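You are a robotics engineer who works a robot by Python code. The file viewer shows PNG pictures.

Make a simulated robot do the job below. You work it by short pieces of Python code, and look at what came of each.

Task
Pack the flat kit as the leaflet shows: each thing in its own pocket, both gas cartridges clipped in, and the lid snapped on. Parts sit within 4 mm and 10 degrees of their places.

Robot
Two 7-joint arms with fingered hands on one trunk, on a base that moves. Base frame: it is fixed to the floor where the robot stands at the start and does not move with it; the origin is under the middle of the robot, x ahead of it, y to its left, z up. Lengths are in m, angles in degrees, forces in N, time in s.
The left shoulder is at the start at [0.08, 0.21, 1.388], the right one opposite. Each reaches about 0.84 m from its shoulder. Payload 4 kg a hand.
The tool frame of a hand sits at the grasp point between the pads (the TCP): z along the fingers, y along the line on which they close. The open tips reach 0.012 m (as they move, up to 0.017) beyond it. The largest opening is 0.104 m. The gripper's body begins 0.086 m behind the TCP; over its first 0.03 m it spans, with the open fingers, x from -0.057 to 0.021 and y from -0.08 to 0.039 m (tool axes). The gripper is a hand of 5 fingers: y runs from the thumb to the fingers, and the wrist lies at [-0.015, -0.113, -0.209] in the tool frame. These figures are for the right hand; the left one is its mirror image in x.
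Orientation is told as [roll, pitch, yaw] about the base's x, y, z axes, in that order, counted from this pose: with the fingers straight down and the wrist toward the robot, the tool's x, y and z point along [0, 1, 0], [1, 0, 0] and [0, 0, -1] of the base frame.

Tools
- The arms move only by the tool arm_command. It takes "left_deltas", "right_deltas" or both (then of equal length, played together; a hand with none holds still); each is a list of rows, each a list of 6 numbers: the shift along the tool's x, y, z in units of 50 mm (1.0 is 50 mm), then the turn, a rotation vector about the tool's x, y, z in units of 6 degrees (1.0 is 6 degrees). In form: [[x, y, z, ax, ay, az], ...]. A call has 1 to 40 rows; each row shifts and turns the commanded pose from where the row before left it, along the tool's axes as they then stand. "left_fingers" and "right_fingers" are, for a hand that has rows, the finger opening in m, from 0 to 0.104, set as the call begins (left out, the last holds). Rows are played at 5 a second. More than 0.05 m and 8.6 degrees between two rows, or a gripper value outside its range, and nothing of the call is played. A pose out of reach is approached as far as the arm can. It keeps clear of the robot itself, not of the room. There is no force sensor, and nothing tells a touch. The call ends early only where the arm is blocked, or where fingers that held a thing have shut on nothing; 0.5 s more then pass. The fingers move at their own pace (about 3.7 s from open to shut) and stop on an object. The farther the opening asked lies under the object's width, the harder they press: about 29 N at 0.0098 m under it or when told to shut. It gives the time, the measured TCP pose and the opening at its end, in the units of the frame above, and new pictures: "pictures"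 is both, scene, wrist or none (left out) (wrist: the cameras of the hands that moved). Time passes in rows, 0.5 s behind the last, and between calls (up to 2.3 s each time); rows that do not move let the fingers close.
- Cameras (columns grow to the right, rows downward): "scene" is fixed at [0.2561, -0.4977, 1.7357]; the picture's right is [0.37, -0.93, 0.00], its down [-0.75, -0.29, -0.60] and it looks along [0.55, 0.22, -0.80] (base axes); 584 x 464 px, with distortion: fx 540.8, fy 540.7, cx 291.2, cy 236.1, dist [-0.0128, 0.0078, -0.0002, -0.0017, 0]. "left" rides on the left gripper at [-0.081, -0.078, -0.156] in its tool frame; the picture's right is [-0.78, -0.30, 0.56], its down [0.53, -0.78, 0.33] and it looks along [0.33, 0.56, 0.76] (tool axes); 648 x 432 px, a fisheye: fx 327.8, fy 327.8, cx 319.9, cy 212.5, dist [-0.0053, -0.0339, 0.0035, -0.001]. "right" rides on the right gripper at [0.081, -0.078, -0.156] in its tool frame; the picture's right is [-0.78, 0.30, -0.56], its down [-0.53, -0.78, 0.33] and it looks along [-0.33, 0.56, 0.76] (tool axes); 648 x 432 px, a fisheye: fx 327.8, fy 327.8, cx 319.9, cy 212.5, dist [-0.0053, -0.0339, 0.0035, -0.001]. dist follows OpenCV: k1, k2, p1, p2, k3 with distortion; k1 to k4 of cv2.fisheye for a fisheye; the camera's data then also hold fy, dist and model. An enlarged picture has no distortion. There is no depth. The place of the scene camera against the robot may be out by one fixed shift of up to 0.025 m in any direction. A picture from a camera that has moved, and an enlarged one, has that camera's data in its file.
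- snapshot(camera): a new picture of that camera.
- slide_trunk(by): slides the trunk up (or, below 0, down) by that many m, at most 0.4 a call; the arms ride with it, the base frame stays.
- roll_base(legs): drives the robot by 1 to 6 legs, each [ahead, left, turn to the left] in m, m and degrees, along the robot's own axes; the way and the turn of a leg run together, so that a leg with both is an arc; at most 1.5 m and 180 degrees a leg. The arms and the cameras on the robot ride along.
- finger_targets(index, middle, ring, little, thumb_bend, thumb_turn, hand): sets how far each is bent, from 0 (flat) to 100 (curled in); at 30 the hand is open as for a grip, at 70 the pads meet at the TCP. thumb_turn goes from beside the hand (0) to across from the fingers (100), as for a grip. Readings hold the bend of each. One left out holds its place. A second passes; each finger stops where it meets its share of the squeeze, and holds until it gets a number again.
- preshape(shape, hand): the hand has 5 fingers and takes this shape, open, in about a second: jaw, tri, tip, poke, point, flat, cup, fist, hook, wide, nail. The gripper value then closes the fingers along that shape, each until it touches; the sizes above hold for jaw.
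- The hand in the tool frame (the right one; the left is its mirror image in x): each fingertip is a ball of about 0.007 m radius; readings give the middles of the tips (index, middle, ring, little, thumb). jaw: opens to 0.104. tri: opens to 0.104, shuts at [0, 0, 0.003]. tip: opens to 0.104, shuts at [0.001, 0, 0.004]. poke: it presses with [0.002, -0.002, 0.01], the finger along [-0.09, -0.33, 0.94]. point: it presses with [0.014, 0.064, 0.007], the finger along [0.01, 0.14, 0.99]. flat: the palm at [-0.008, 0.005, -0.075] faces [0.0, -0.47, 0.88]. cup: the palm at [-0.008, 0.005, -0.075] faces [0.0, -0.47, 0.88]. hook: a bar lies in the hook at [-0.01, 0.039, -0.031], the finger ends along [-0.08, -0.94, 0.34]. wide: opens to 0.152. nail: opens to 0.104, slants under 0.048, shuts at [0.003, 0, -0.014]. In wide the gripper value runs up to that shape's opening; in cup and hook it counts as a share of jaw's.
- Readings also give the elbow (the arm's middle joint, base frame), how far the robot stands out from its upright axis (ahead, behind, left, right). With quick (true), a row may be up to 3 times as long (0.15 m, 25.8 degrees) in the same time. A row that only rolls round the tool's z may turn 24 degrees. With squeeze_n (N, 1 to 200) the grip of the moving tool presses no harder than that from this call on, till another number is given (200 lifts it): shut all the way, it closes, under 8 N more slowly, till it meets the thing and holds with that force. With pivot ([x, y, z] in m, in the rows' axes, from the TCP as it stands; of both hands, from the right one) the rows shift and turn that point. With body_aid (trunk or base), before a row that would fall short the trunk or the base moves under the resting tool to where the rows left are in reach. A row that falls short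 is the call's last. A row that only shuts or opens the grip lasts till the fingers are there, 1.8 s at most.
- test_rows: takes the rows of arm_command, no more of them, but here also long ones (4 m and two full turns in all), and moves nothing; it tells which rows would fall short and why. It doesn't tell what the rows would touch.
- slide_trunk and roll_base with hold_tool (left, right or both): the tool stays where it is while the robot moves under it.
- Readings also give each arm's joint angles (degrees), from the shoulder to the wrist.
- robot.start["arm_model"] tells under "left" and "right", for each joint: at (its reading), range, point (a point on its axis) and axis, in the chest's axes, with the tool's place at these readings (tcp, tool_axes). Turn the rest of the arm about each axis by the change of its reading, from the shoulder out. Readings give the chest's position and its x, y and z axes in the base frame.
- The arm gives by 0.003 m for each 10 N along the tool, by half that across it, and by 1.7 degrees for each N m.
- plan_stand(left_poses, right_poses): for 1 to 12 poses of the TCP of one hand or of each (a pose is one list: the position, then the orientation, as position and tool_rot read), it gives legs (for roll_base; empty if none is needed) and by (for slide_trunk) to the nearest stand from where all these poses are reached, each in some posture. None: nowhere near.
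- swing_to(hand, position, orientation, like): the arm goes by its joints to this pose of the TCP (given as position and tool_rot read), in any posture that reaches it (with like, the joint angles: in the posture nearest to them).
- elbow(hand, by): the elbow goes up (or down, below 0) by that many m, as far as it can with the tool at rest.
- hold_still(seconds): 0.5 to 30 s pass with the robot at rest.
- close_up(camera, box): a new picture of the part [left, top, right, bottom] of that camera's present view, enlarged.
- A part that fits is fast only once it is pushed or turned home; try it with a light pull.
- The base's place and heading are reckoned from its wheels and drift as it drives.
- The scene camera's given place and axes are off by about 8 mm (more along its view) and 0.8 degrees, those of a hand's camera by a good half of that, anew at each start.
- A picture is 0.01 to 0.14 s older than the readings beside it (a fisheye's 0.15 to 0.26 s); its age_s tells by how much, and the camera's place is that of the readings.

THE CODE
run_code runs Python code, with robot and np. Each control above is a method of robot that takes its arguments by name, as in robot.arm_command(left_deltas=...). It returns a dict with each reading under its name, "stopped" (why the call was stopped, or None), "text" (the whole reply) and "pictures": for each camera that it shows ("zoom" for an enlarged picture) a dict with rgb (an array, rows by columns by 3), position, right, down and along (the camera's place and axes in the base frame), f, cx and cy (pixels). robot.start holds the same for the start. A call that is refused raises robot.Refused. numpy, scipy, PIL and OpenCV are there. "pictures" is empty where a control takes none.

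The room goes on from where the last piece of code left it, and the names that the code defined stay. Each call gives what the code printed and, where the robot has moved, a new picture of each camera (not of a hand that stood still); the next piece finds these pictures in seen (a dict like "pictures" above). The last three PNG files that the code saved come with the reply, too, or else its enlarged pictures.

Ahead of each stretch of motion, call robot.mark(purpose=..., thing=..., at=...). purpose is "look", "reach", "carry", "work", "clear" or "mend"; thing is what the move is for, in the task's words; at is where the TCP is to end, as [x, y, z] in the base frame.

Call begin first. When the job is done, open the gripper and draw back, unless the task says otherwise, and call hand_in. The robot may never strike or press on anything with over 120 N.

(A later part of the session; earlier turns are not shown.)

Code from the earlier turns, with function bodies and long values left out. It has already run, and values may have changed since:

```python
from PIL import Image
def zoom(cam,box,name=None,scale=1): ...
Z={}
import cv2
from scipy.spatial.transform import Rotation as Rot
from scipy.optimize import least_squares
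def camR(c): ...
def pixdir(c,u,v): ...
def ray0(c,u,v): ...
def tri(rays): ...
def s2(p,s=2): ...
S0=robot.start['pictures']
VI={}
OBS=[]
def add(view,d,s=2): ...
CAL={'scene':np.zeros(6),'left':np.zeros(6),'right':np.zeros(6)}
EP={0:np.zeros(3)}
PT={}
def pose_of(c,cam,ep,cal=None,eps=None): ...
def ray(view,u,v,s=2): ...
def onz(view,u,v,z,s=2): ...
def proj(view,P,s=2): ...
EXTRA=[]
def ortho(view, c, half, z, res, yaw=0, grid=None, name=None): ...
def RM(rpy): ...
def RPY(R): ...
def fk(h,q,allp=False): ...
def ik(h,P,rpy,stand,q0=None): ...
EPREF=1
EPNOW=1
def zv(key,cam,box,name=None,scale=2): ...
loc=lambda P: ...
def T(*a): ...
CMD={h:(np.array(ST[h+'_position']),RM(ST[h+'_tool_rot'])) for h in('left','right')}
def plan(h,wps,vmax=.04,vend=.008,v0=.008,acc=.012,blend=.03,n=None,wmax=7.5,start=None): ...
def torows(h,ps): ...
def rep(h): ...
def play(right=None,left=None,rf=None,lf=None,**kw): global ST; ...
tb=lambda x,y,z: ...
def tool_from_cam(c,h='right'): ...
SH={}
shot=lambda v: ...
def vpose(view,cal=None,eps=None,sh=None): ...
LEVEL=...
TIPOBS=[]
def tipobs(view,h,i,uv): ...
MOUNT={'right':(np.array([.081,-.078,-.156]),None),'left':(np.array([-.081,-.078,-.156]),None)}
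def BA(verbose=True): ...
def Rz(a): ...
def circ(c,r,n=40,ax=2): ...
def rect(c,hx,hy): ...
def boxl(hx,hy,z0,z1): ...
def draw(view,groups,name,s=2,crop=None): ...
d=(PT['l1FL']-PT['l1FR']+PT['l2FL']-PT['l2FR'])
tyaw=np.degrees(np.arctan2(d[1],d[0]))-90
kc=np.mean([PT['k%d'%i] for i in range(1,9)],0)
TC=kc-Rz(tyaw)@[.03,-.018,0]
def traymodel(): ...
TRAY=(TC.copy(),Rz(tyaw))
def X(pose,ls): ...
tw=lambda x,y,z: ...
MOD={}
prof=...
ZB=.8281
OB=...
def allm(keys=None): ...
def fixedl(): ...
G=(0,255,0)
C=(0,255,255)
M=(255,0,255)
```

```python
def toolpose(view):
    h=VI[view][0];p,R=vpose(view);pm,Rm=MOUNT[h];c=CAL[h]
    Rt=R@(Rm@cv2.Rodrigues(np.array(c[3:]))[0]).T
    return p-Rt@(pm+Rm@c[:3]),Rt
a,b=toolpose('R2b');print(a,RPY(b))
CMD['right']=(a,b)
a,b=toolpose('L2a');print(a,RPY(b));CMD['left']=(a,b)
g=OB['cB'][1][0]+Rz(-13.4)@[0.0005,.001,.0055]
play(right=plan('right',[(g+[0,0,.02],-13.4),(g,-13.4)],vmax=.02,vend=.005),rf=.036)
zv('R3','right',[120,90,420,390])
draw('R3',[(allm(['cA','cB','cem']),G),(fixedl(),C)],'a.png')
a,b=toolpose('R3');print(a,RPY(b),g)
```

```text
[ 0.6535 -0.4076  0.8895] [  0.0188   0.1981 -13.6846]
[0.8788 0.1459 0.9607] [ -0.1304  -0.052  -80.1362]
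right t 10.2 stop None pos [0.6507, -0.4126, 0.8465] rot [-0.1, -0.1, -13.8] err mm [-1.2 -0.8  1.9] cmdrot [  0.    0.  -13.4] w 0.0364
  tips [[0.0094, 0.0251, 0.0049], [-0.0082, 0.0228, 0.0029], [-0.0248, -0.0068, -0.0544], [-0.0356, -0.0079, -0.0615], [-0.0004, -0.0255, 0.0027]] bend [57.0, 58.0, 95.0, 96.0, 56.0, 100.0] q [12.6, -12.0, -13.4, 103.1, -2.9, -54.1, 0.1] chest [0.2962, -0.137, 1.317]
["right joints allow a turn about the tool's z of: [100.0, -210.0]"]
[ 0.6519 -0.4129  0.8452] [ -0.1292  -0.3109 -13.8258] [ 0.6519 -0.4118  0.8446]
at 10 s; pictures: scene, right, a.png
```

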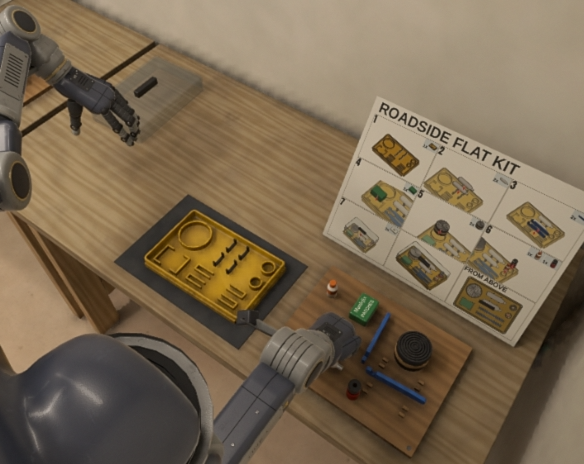

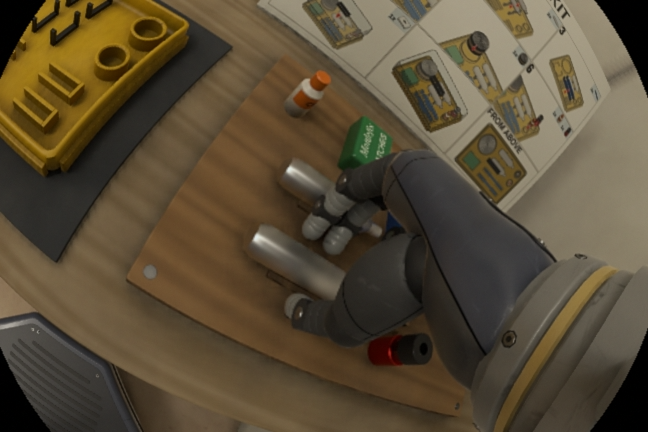

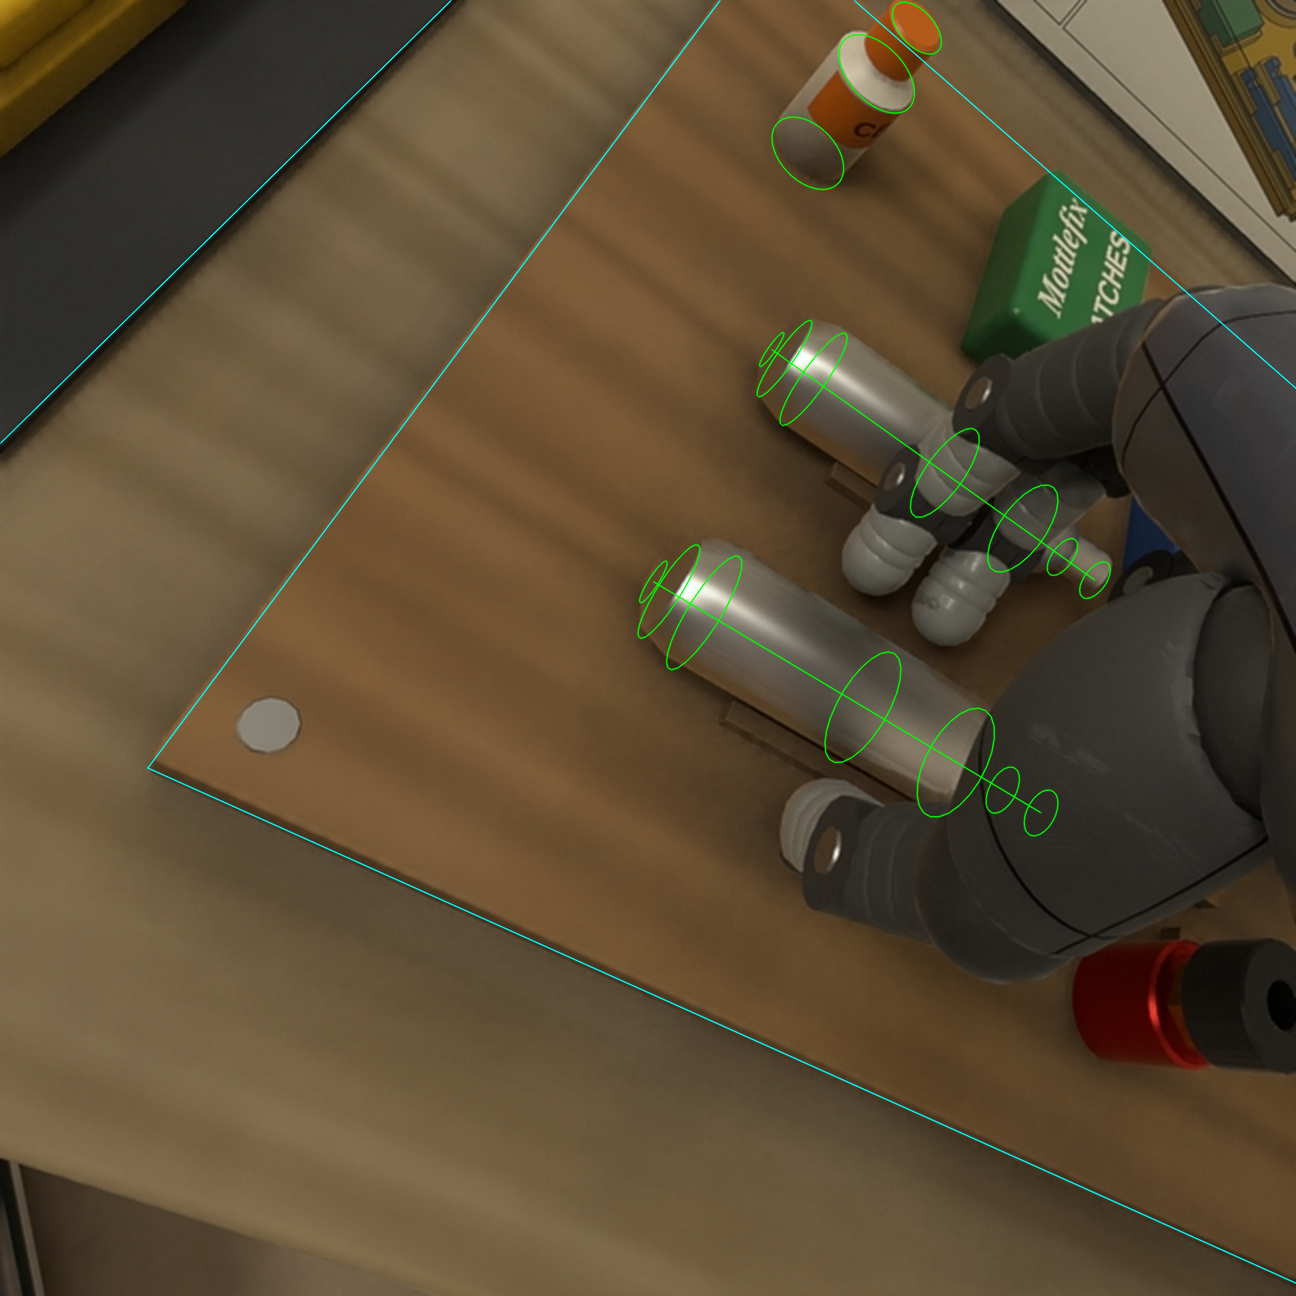

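```python
from scipy.ndimage import map_coordinates, gaussian_filter
NSH=[10]
TILES={'right':[[0,0,216,216],[150,0,366,216],[320,0,536,216],[0,180,216,396],[170,150,386,366],[330,216,546,432]],
       'left':[[320,0,500,180],[440,0,648,208],[360,150,576,366],[170,0,350,150],[160,250,340,432]]}
def tiles(h='right'):
    NSH[0]+=1;ks=[]
    for i,b in enumerate(TILES[h]):
        k='%s%d_%d'%(h[0].upper(),NSH[0],i);zv(k,h,b);ks.append(k)
    return ks
def edge_samples(step=.003):
    P=[];Tn=[];N=[];K=[]
    def poly(l,sign,kind,st):
        a=l[:-1];b=l[1:];ar=np.sign((a[:,0]*b[:,1]-a[:,1]*b[:,0]).sum())
        for p,q in zip(a,b):
            L=np.linalg.norm(q-p);t=(q-p)/L;n=np.array([t[1],-t[0],0])*ar*sign;m=max(1,int(L/st))
            for s in (np.arange(m)+.5)/m: P.append(p+(q-p)*s);Tn.append(t);N.append(n);K.append(kind)
    tm=X(TRAY,traymodel())
    for l in tm[:6]: poly(l,1,0,step)
    for i,l in enumerate(tm[6:12]): poly(l,1 if i%2 else -1,0,step)
    f=fixedl();poly(f[0],1,1,.006);poly(f[1],1,2,.008)
    return np.array(P),np.array(Tn),np.array(N),np.array(K)
def samp(im,uv): return np.stack([map_coordinates(im[...,c],[uv[...,1],uv[...,0]],order=1,mode='nearest') for c in range(3)],-1)
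def edge_meas(v,ES,win):
    P,Tn,N,K=ES;p,R=vpose(v);c=Z[v]
    if 'g' not in c: c['g']=gaussian_filter(c['rgb'].astype(np.float32),(.8,.8,0))
    im=c['g'];Hh,W=im.shape[:2]
    ok=((P-p)@R)[:,2]>.03;uv=proj(v,P,1);ok&=(uv>8).all(1)&(uv[:,0]<W-8)&(uv[:,1]<Hh-8)
    vd=(p-P);vd/=np.linalg.norm(vd,axis=1)[:,None];face=(vd*N).sum(1)
    ok&=np.where(K==0,face>.12,np.where(K==2,(face<0)|(face>.15),True))
    I=np.where(ok)[0]
    if not len(I): return []
    t2=proj(v,P[I]+Tn[I]*.001,1)-uv[I];t2/=np.linalg.norm(t2,axis=1)[:,None];n2=np.c_[t2[:,1],-t2[:,0]]
    n2*=np.sign(((proj(v,P[I]+N[I]*.001,1)-uv[I])*n2).sum(1))[:,None]
    w3=np.cross(Tn[I],vd[I]);w3/=np.linalg.norm(w3,axis=1)[:,None];sc=np.abs(((proj(v,P[I]+w3*.001,1)-uv[I])*n2).sum(1)) # px per mm
    s=np.linspace(-win-.7,win+.7,int((2*win+1.4)/.1)+1)
    pr=samp(im,uv[I][:,None]+n2[:,None]*(s[None,:,None]*sc[:,None,None]))
    out=[]
    for j,i in enumerate(I):
        y=pr[j];lum=np.log(y[:,0]+y[:,1]+10)
        if K[i]==0: g=-np.gradient(lum)
        elif K[i]==1: g=np.gradient(y[:,0])/100
        else: g=-np.gradient(lum) if face[i]>0 else -np.gradient(np.log(y[:,0]+5)-np.log(y[:,1]+5))*2
        m=7+np.argmax(g[7:-7])
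        if m==7 or m==len(g)-8 or g[m]<.008: continue
        a,b=y[m-7],y[m+7]
        yel=lambda q:q[0]>2.4*q[2] and q[0]>45 and q[1]>.55*q[0]
        wood=lambda q:1.3*q[2]<q[0]<2.5*q[2] and q[0]>50
        if K[i]==0 and not(yel(a) and yel(b)): continue
        if K[i]==1 and not(wood(b) and a[0]<.7*b[0] and a[0]<1.6*a[2]): continue
        if K[i]==2 and not(a[0]>1.7*a[2] and b[0]>1.3*b[2] and a[0]<3*a[2]): continue
        out.append((v,i,uv[i]+n2[j]*s[m]*sc[j],n2[j]/sc[j]))
    return out
def locate(ks,wt=(1,1,.6),verbose=True,wins=(2.5,1.5,.8)):
    ES=edge_samples();key=shot(ks[0]);SH[key]=np.zeros(6)
    for win in wins:
        ms=[m for v in ks for m in edge_meas(v,ES,win)]
        grp={v:(np.array([m[1] for m in ms if m[0]==v]),np.array([m[2] for m in ms if m[0]==v]),np.array([m[3] for m in ms if m[0]==v])) for v in {m[0] for m in ms}}
        kk=np.concatenate([ES[3][g[0]] for g in grp.values()])
        def f(x,raw=False):
            SH[key]=x;e=np.concatenate([((proj(v,ES[0][I],1)-U)*Nn).sum(1) for v,(I,U,Nn) in grp.items()])
            return e if raw else np.r_[e*np.array(wt)[kk]/.25,x/np.array([.001]*3+[.003]*3)]
        x=least_squares(f,SH[key].copy(),loss='cauchy',f_scale=max(1,win*1.2),x_scale=.001).x;e=f(x,True)
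    if verbose:
        a,b=toolpose(ks[0])
        print('loc',[(int((kk==k).sum()),round(float(np.median(np.abs(e[kk==k]))),2)) for k in range(3) if (kk==k).any()],'corr',(x[:3]*1000).round(1),np.degrees(x[3:]).round(2),'tool',a,RPY(b).round(2),'vs cmd',((a-CMD[VI[ks[0]][0]][0])*1000).round(1))
    return toolpose(ks[0])
ks=tiles();locate(ks);locate(ks,wt=(0,1,1));locate(ks,wt=(1,0,0));locate(ks)
def sheet(ims,name,cols=2):
    w=max(i.width for i in ims);h=max(i.height for i in ims);rows=-(-len(ims)//cols)
    S=Image.new('RGB',(w*cols,h*rows))
    for k,i in enumerate(ims): S.paste(i,(k%cols*w,k//cols*h))
    S.save(name)
sheet([draw(k,[(allm(['cA','cB','cem','inf']),G),(fixedl()+X(TRAY,traymodel()),C)],None,s=1) for k in (ks[0],ks[1],ks[3],ks[4])],'a.png')
K3=ks
```

```text
loc [(159, 0.22), (109, 0.08), (42, 0.35)] corr [-0.3 -2.7 -0.7] [0.55 0.01 0.57] tool [ 0.6525 -0.4136  0.8436] [  0.41  -0.17 -13.26] vs cmd [ 0.6 -1.7 -1. ]
loc [(143, 0.48), (84, 0.03), (73, 0.15)] corr [-0.1 -1.8  0.4] [0.28 0.26 0.13] tool [ 0.6513 -0.4139  0.8449] [  0.08   0.01 -13.7 ] vs cmd [-0.6 -2.   0.3]
loc [(180, 0.18), (29, 0.21), (51, 0.26)] corr [-2.4  0.6  1.8] [-0.32 -0.05 -0.03] tool [ 0.6496 -0.4132  0.8476] [ -0.43  -0.44 -13.86] vs cmd [-2.3 -1.4  3. ]
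loc [(159, 0.22), (109, 0.08), (42, 0.35)] corr [-0.3 -2.7 -0.7] [0.55 0.01 0.57] tool [ 0.6525 -0.4136  0.8436] [  0.41  -0.17 -13.26] vs cmd [ 0.6 -1.7 -1. ]
at 10 s; pictures: a.png
```

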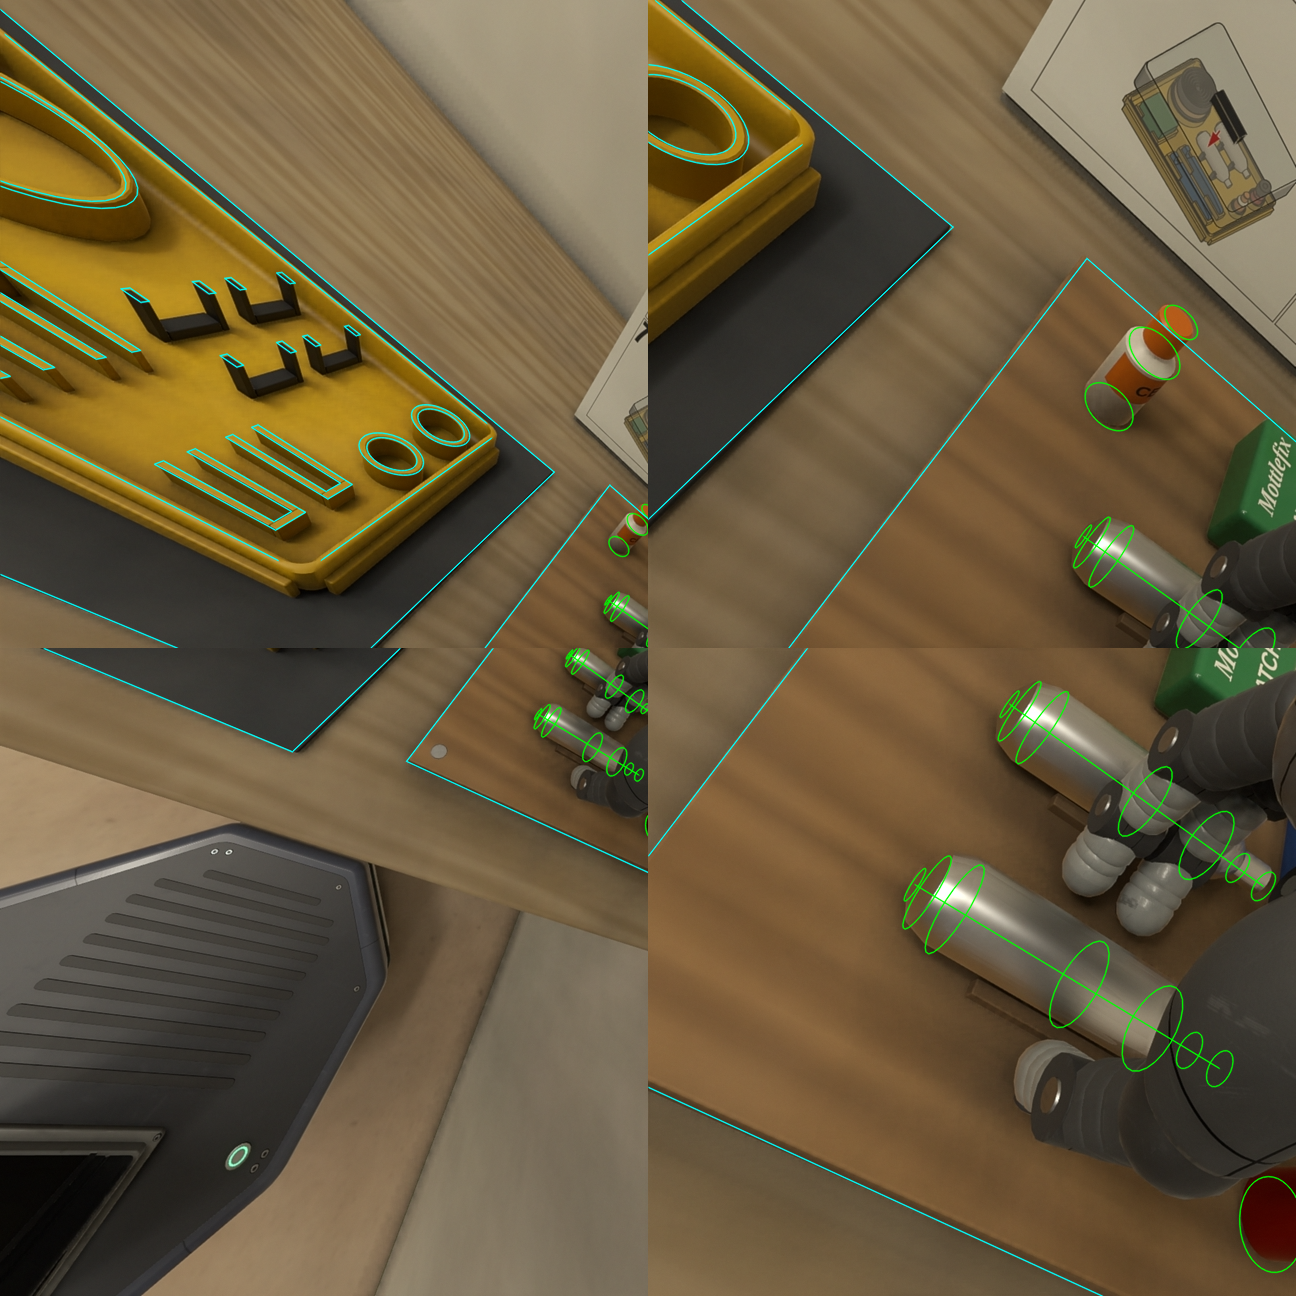

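```python
a3=locate(K3,wt=(0.15,1,1))
def hold(n=1,h='right'): return [CMD[h]]*n
play(right=hold(1),rf=.008,squeeze_n=10)
K4=tiles();a4=locate(K4,wt=(0.15,1,1))
zv('R4','right',[225,170,405,350])
def tipl(v):
    p,R=toolpose(v);cp,cR=vpose(v);out=[]
    for i in(0,1,4):
        c=p+R@np.array(Z[v]['st']['right_fingertips'][i]);d=c-cp;d/=np.linalg.norm(d);a=np.cross(d,[0,0,1]);a/=np.linalg.norm(a);b=np.cross(d,a)
        t=np.linspace(0,2*np.pi,25);out.append(c+.007*(np.outer(np.cos(t),a)+np.outer(np.sin(t),b)))
    return out
draw('R4',[(allm(['cA','cB']),G),(tipl('R4'),M)],'a.png',s=1.5)
```

```text
loc [(151, 0.46), (84, 0.02), (72, 0.17)] corr [-0.2 -1.8  0.3] [0.27 0.24 0.13] tool [ 0.6513 -0.4138  0.8449] [  0.08  -0.02 -13.69] vs cmd [-0.6 -2.   0.3]
right t 11.6 stop None pos [0.6519, -0.4122, 0.8454] rot [-0.1, 0.1, -13.6] err mm [-0.  -0.4  0.8] cmdrot [  0.    0.  -13.4] w 0.0169
  tips [[0.0093, 0.0147, 0.0042], [-0.008, 0.0141, 0.0028], [-0.0245, -0.0073, -0.0595], [-0.0362, -0.007, -0.066], [0.0001, -0.0169, 0.0032]] bend [64.0, 64.0, 98.0, 99.0, 63.0, 100.0] q [12.6, -11.9, -13.5, 103.0, -2.9, -54.3, 0.1] chest [0.2959, -0.1383, 1.3185]
["right joints allow a turn about the tool's z of: [100.0, -210.0]"]
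loc [(141, 0.46), (84, 0.02), (73, 0.14)] corr [-1.7 -0.7 -1.3] [0.19 0.03 0.16] tool [ 0.6516 -0.4136  0.844 ] [  0.07   0.18 -13.62] vs cmd [-0.3 -1.8 -0.6]
at 12 s; pictures: scene, right, a.png
```

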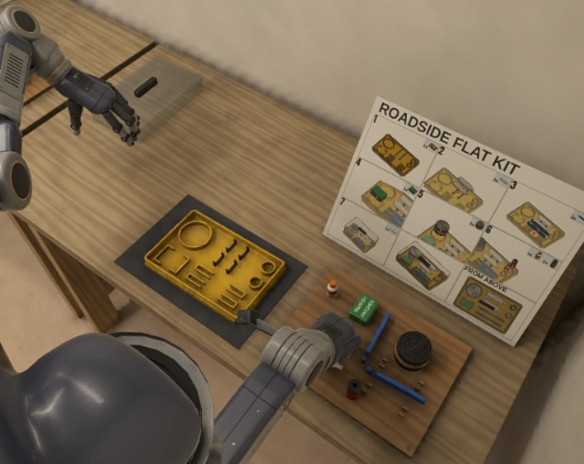

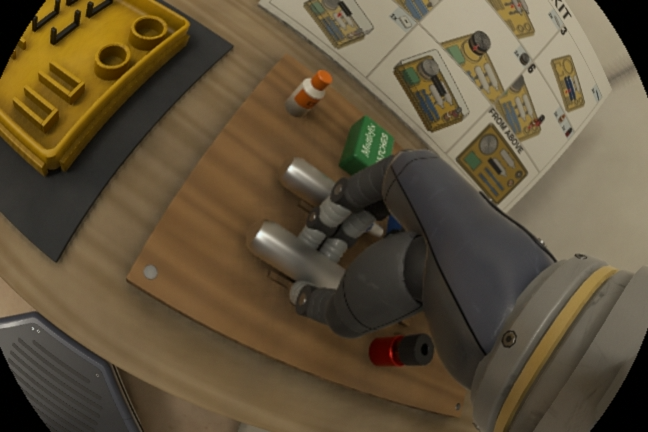

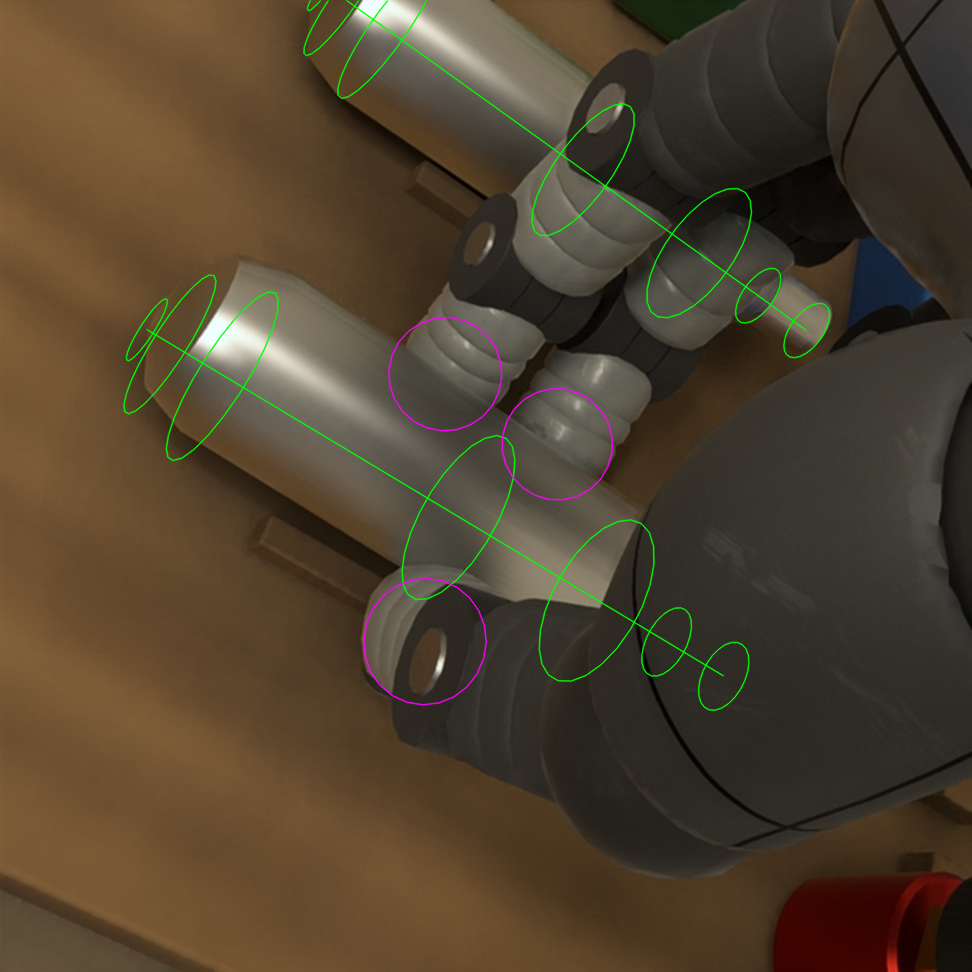

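```python
KL=tiles('left');locate(KL,wt=(.3,1,1))
Z['Lfull']=robot.snapshot(camera='left')['pictures']['left'];VI['Lfull']=('left',1)
print(proj('Lfull',a4[0],1))
for b in ([360,-70,460,20],[350,0,470,8]):
    try:
        zv('L4','left',b);print(b,{k:Z['L4'][k] for k in('f','cx','cy')},proj('L4',a4[0],1))
        if 0<proj('L4',a4[0],1)[0,1]: break
    except Exception as e: print(e)
draw('L4',[(allm(['cA','cB']),G)],'a.png',s=1.5)
zv('S4','scene',[290,310,388,388]);draw('S4',[(allm(['cA','cB']),G)],'b.png',s=1.2)
```

```text
loc [(196, 0.34), (158, 0.1), (60, 0.18)] corr [ 0.9 -2.7 -1.3] [-0.05  0.23 -0.09] tool [0.8787 0.1429 0.9591] [ -0.42  -0.12 -80.23] vs cmd [-0.1 -3.1 -1.6]
[[402.4748 -51.0629]]
-70 is not a number from 0 to 432
[350, 0, 470, 8] {'f': 1307.9, 'cx': -140.4, 'cy': 1358.7} [[314.7475 -94.0438]]
at 12 s; pictures: a.png, b.png
```

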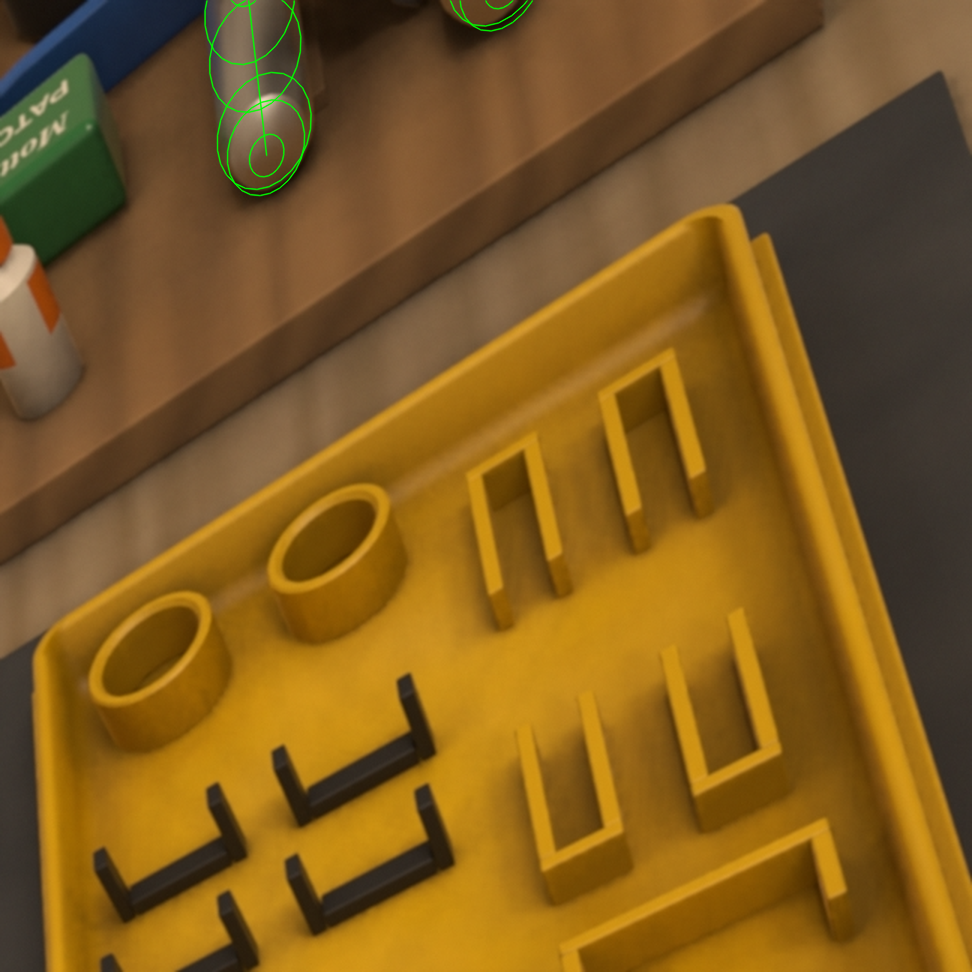

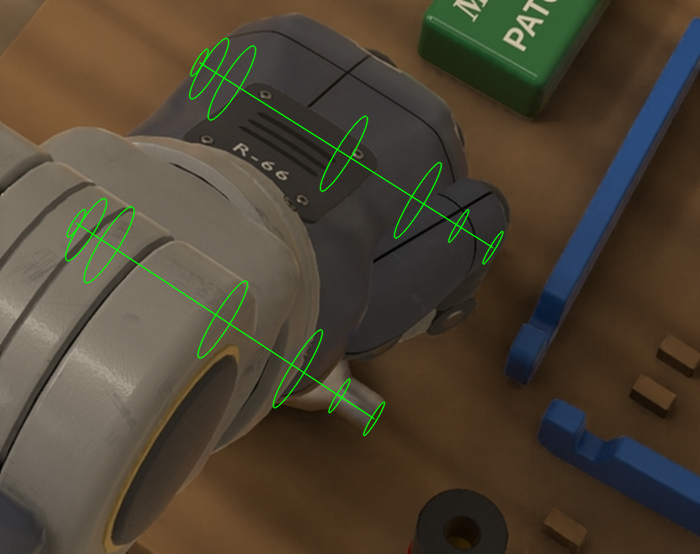

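```python
zv('L4','left',[290,0,520,8]);u=proj('L4',a4[0],4)[0];print(u/4)
cr=(int(u[0]-350),int(u[1]-300),int(u[0]+350),int(u[1]+300))
sheet([draw('L4',[],None,s=4,crop=cr),draw('L4',[(allm(['cA','cB']),G)],None,s=4,crop=cr)],'a.png')
```

```text
[296.1913 146.9124]
at 12 s; pictures: a.png
```

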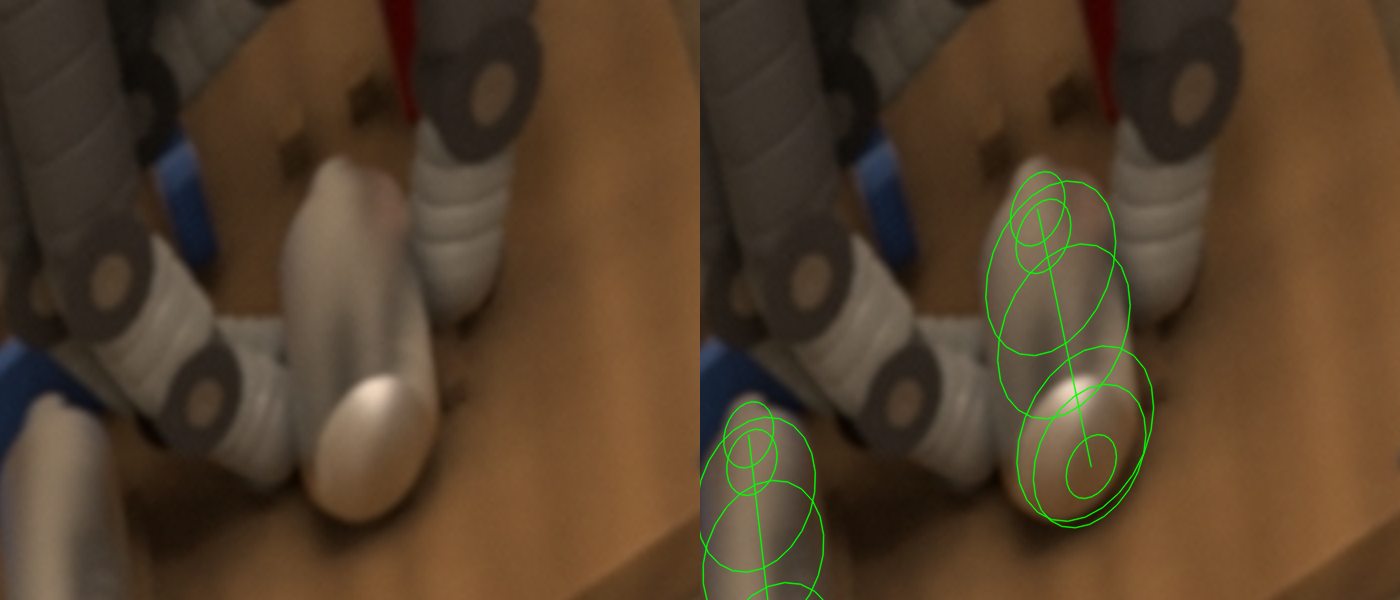

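```python
CMD['right']=(a4[0].copy(),RM([0,0,-13.6]))
tg=tw(.05,-.018,0);print(tg)
robot.mark(purpose='carry',thing='gas cartridge',at=[tg[0],tg[1],.849])
h=np.array([tg[0]-.001,tg[1]-.0005,.864]);p0=CMD['right'][0]
play(right=plan('right',[([p0[0],p0[1],.905],-13.6),([h[0],h[1],.905],-11),(h,-11)],vmax=.035,v0=.005,vend=.005,acc=.008))
K5=tiles();a5=locate(K5);KL5=tiles('left');locate(KL5,wt=(.5,1,1))
def around(key,cam,P,half,name=None):
    v={'left':'Lfull','right':'Rfull','scene':'S0'}[cam]
    if cam!='scene': Z[v]=robot.snapshot(camera=cam)['pictures'][cam];VI[v]=(cam,EPNOW)
    u=proj(v,P,1)[0];W,Hh=(584,464) if cam=='scene' else (648,432);hy=half*Hh/W if cam=='scene' else 4
    u[1]=np.clip(u[1],hy,Hh-hy);u[0]=np.clip(u[0],half,W-half)
    zv(key,cam,[int(u[0]-half),int(u[1]-hy),int(u[0]+half),int(u[1]+hy)],name)
around('R5','right',h-[0,0,.015],90);around('L5','left',h-[0,0,.015],54);around('S5','scene',h-[0,0,.015],49)
OB['cB']=('cart',(a5[0]+[.001,.0005,-.003],Rz(tyaw)))
TL=lambda:X(TRAY,traymodel())
for v,n in(('R5','a.png'),('L5','b.png'),('S5','c.png')): draw(v,[(allm(['cB']),G),(TL(),C)],n,s=1.5)
```

```text
[ 0.8027 -0.179   0.8192]
right t 15.0 stop None pos [0.8021, -0.1779, 0.8655] rot [0.0, 0.2, -11.0] err mm [0.4 1.6 1.5] cmdrot [  0.   0. -11.] w 0.0166
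  tips [[0.0099, 0.0139, 0.0035], [-0.0082, 0.0141, 0.0035], [-0.025, -0.0033, -0.0658], [-0.0368, -0.0057, -0.0716], [0.0001, -0.0169, 0.0032]] bend [64.0, 65.0, 100.0, 100.0, 63.0, 100.0] q [-19.9, 29.2, -35.0, 67.3, -12.8, -67.9, 54.0] chest [0.2972, -0.137, 1.3175]
["right joints allow a turn about the tool's z of: [70.0, -120.0]"]
loc [(179, 0.25), (199, 0.13), (15, 0.33)] corr [-2.8 -1.4  0.5] [ 0.08 -0.09  0.15] tool [ 0.8007 -0.1775  0.8652] [  0.2    0.07 -10.8 ] vs cmd [-1.   2.   1.2]
loc [(175, 0.3), (118, 0.1), (23, 0.34)] corr [ 0.  -2.6 -1.4] [-0.08  0.21  0.02] tool [0.8783 0.1435 0.9587] [ -0.44  -0.17 -80.13] vs cmd [-0.4 -2.4 -2. ]
at 15 s; pictures: scene, right, a.png, b.png, c.png
```

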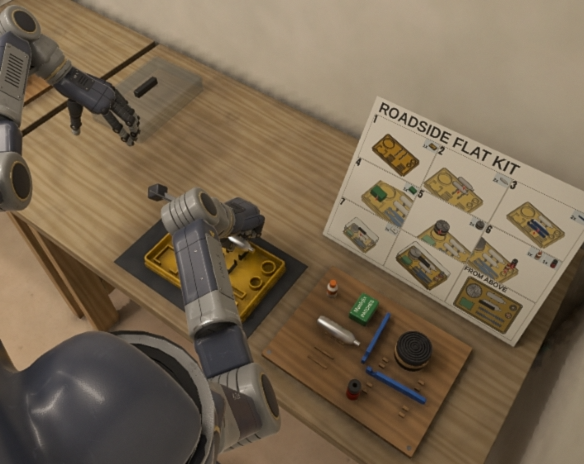

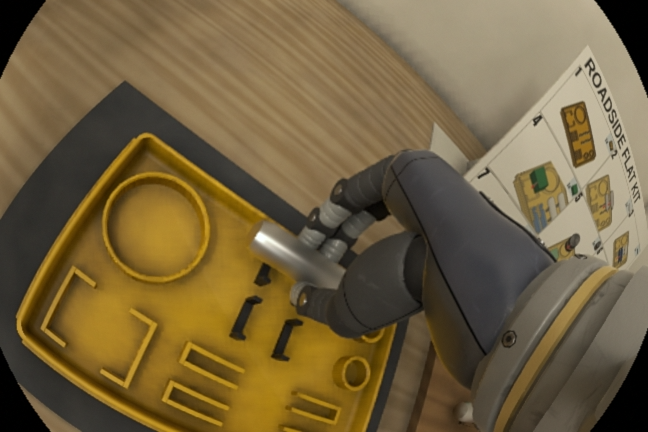

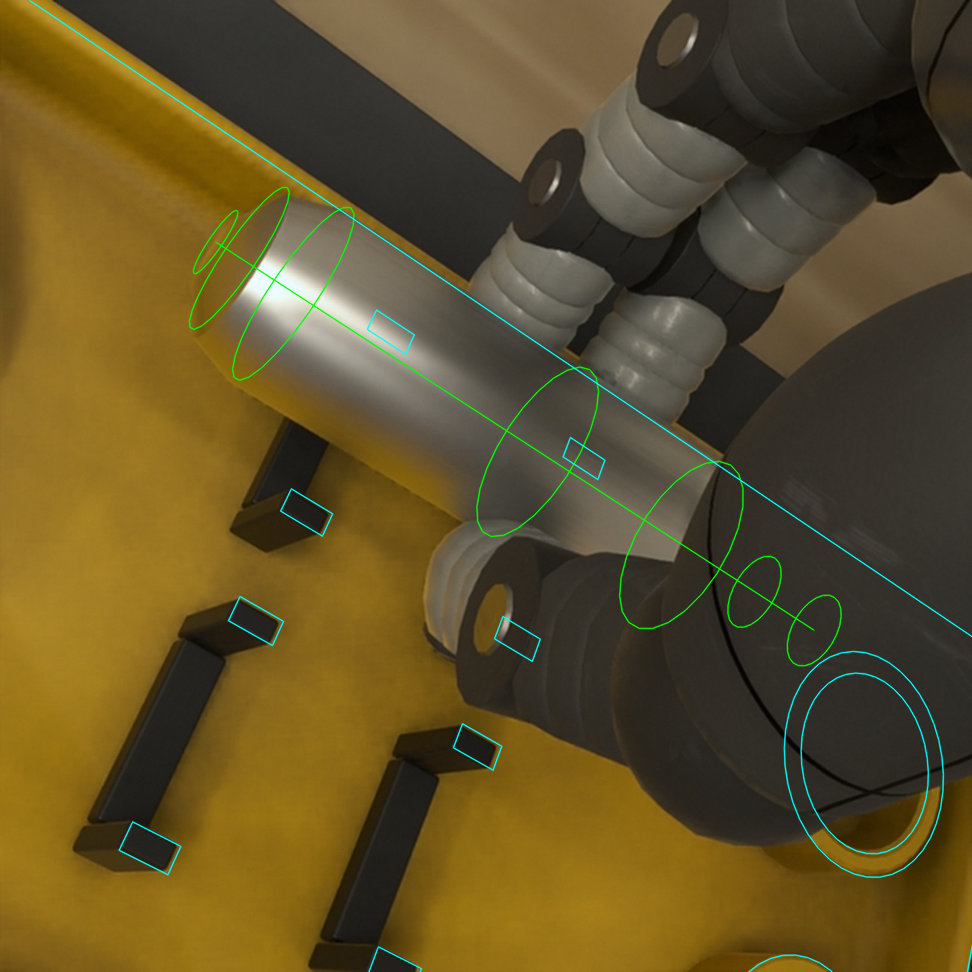

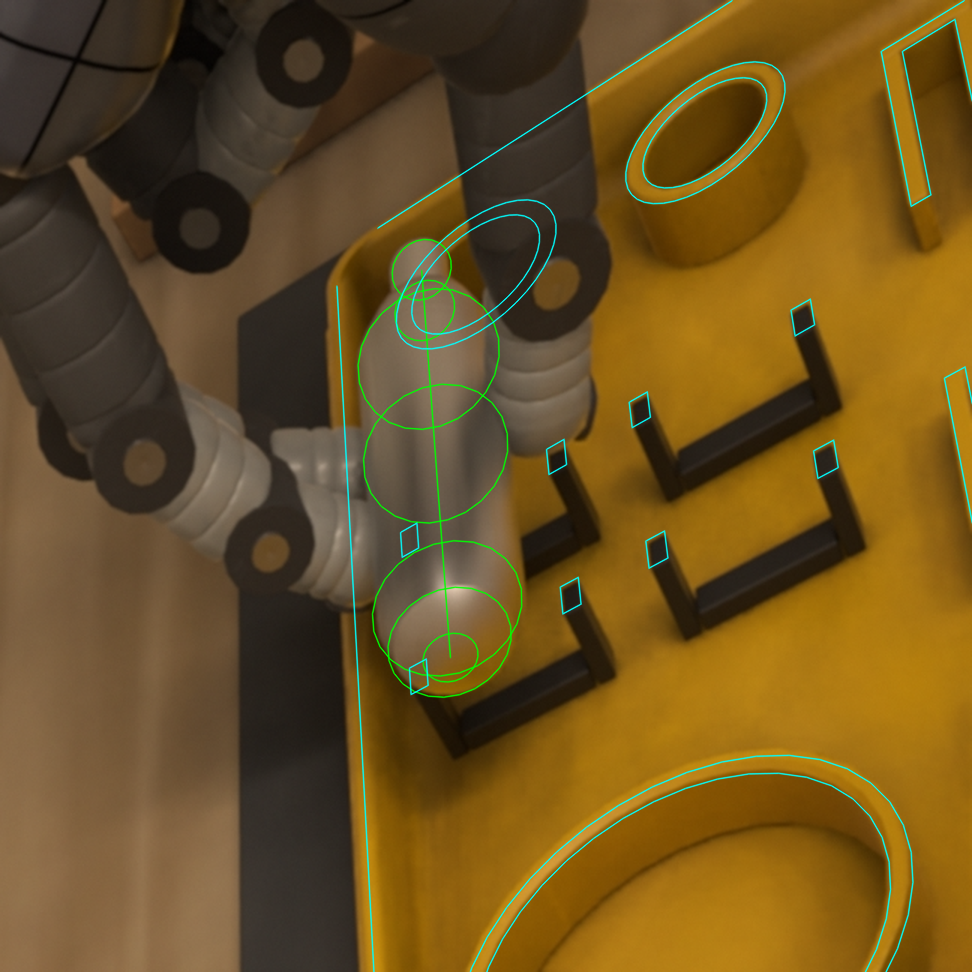

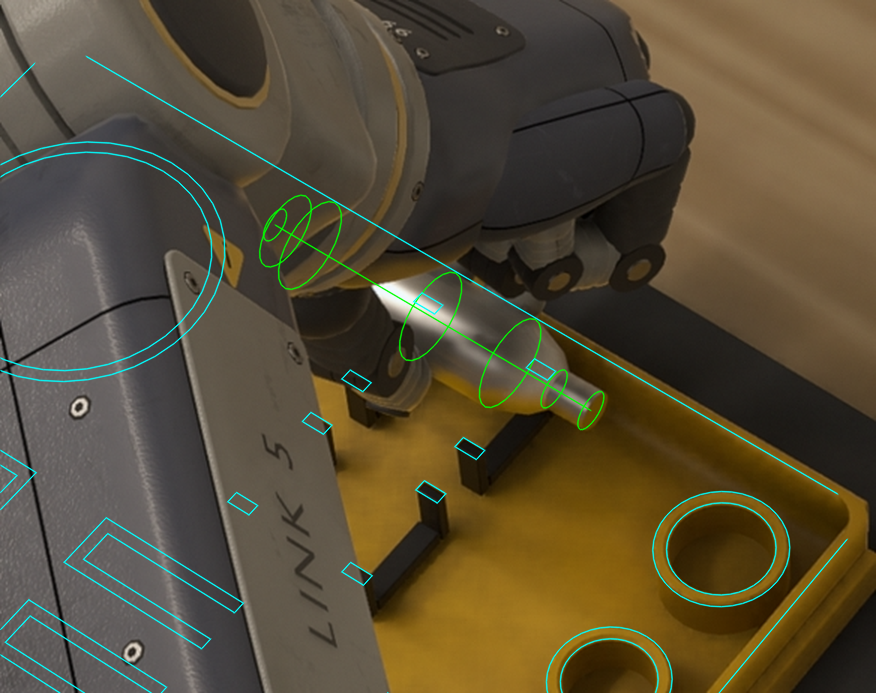

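```python
def rel(d,dyaw=0,h='right'): return (CMD[h][0]+np.array(d),Rz(dyaw)@CMD[h][1])
play(right=plan('right',[rel([.001,-.0018,-.006]),rel([.001,-.0018,-.0162])],vmax=.006,v0=.003,vend=.002,acc=.002,blend=.003))
def look(P,objs=(),cams=('right','left'),wt=(1,1,.6),half=(90,54,49),s=1.25,loc=True,tray=True):
    out=None
    if loc:
        if 'right' in cams: out=locate(tiles(),wt=wt)
        if 'left' in cams: locate(tiles('left'),wt=(.5,1,1))
    for c in cams: around({'right':'Rv','left':'Lv','scene':'Sv'}[c],c,P,half[['right','left','scene'].index(c)])
    return out
def show(objs,views=('Rv','Lv'),s=1.25,tray=True,name='a.png',extra=[]):
    sheet([draw(v,([(allm(objs),G)] if objs else [])+([(TL(),C)] if tray else [])+extra,None,s=s) for v in views],name,cols=min(2,len(views)))
a6=look(tw(.05,-.018,.025))
OB['cB']=('cart',(a6[0]+[.001,.0005,-.003],Rz(tyaw)));print(TRAY[1].T@(OB['cB'][1][0]-TRAY[0]))
show(['cB'])
```

```text
right t 16.1 stop None pos [0.804, -0.1804, 0.8529] rot [0.2, -0.3, -10.9] err mm [1.3 0.9 5.1] cmdrot [  0.   0. -11.] w 0.0172
  tips [[0.0099, 0.0139, 0.0035], [-0.0092, 0.0125, 0.0033], [-0.025, -0.0033, -0.0658], [-0.0368, -0.0057, -0.0716], [0.0001, -0.0177, 0.0026]] bend [65.0, 66.0, 100.0, 100.0, 62.0, 100.0] q [-19.8, 28.7, -35.0, 65.3, -13.5, -65.4, 54.7] chest [0.2974, -0.1363, 1.3163]
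["right joints allow a turn about the tool's z of: [70.0, -120.0]"]
loc [(190, 0.18), (184, 0.16), (13, 0.3)] corr [-3.2 -1.3 -0.6] [0.12 0.1  0.04] tool [ 0.8016 -0.18    0.8527] [  0.35  -0.11 -10.75] vs cmd [-1.   1.4  4.9]
loc [(195, 0.36), (109, 0.11), (23, 0.24)] corr [-0.1 -2.2 -2. ] [-0.15  0.12  0.03] tool [0.8782 0.1438 0.9587] [ -0.31  -0.24 -80.11] vs cmd [-0.6 -2.1 -2. ]
[ 0.0501 -0.0184  0.0305]
at 16 s; pictures: scene, right, a.png
```

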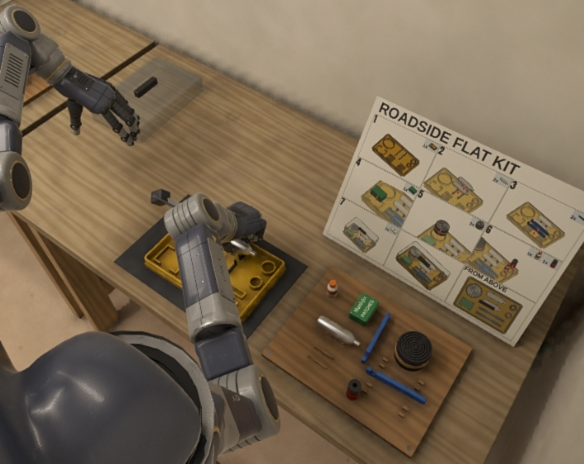

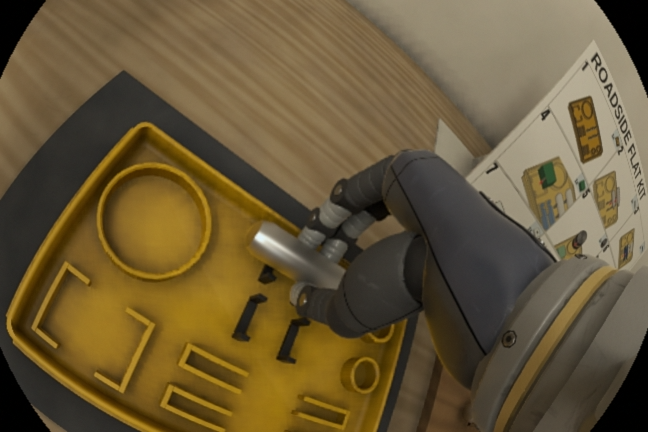

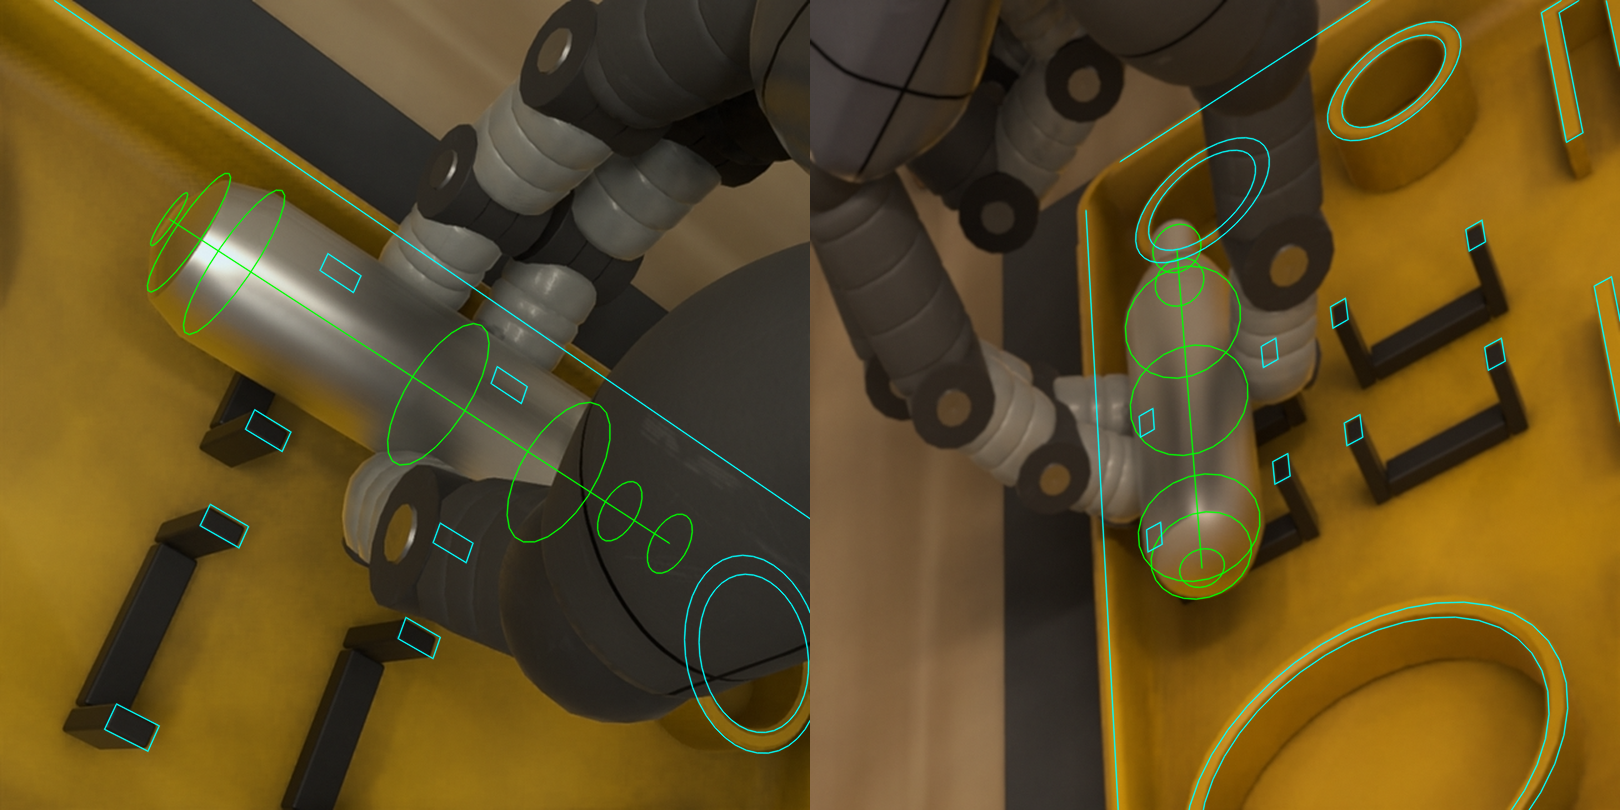

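```python
def pitched(pose,piv,deg,d=(0,0,0),ax=None):
    Q=Rot.from_rotvec((TRAY[1][:,1] if ax is None else np.array(ax))*np.radians(deg)).as_matrix()
    return (piv+Q@(pose[0]-piv)+np.array(d),Q@pose[1])
base=rel([0,0,.0037]);piv=base[0]+[.001,.0005,-.003]
ps=[pitched(base,piv,-a,[0,0,-dz]) for a,dz in((3,0.001),(8,0.001),(13,.002),(17,.0035),(18,.005),(18,.006))]
print(ps[-1][1]@[0,1,0])
play(right=ps)
a7=look(tw(.05,-.018,.025))
INH=(a6[1].T@np.array([.001,.0005,-.003]),a6[1].T@Rz(tyaw))
comp=lambda a,b:(a[0]+a[1]@b[0],a[1]@b[1])
inv=lambda a:(-a[1].T@a[0],a[1].T)
def intray(p): 
    q=comp(inv(TRAY),p);return (q[0]*1000).round(1),Rot.from_matrix(q[1]).as_euler('xyz',degrees=True).round(1)
OB['cB']=('cart',comp(a7,INH));print(intray(OB['cB'][1]))
show(['cB'],s=1)
```

```text
[ 0.9338 -0.1803  0.3089]
right t 17.6 stop None pos [0.8024, -0.1796, 0.849] rot [-0.6, -18.1, -10.7] err mm [0.6 1.6 3.9] cmdrot [ -0.5 -18.  -10.9] w 0.0168
  tips [[0.0099, 0.0139, 0.0035], [-0.0092, 0.0138, 0.0049], [-0.025, -0.0033, -0.0658], [-0.0368, -0.0057, -0.0716], [0.0001, -0.0177, 0.0026]] bend [65.0, 65.0, 100.0, 100.0, 62.0, 100.0] q [-19.9, 19.8, -39.8, 67.3, -40.0, -56.3, 72.9] chest [0.2977, -0.1363, 1.3161]
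["right joints allow a turn about the tool's z of: [90.0, -170.0]"]
loc [(268, 0.13), (164, 0.12), (10, 0.29)] corr [-3.8  0.4 -0. ] [ 0.16 -0.04  0.22] tool [ 0.7994 -0.1798  0.8463] [ -0.49 -18.19 -10.65] vs cmd [-2.4  1.4  1.2]
loc [(169, 0.31), (122, 0.12), (17, 0.22)] corr [ 0.2 -2.4 -1.6] [-0.09  0.17 -0.  ] tool [0.8787 0.1437 0.9587] [ -0.37  -0.17 -80.14] vs cmd [-0.1 -2.3 -2. ]
(array([ 48.8, -18.7,  24.5]), array([ -0.3, -18.1,   0. ]))
at 18 s; pictures: scene, right, a.png
```

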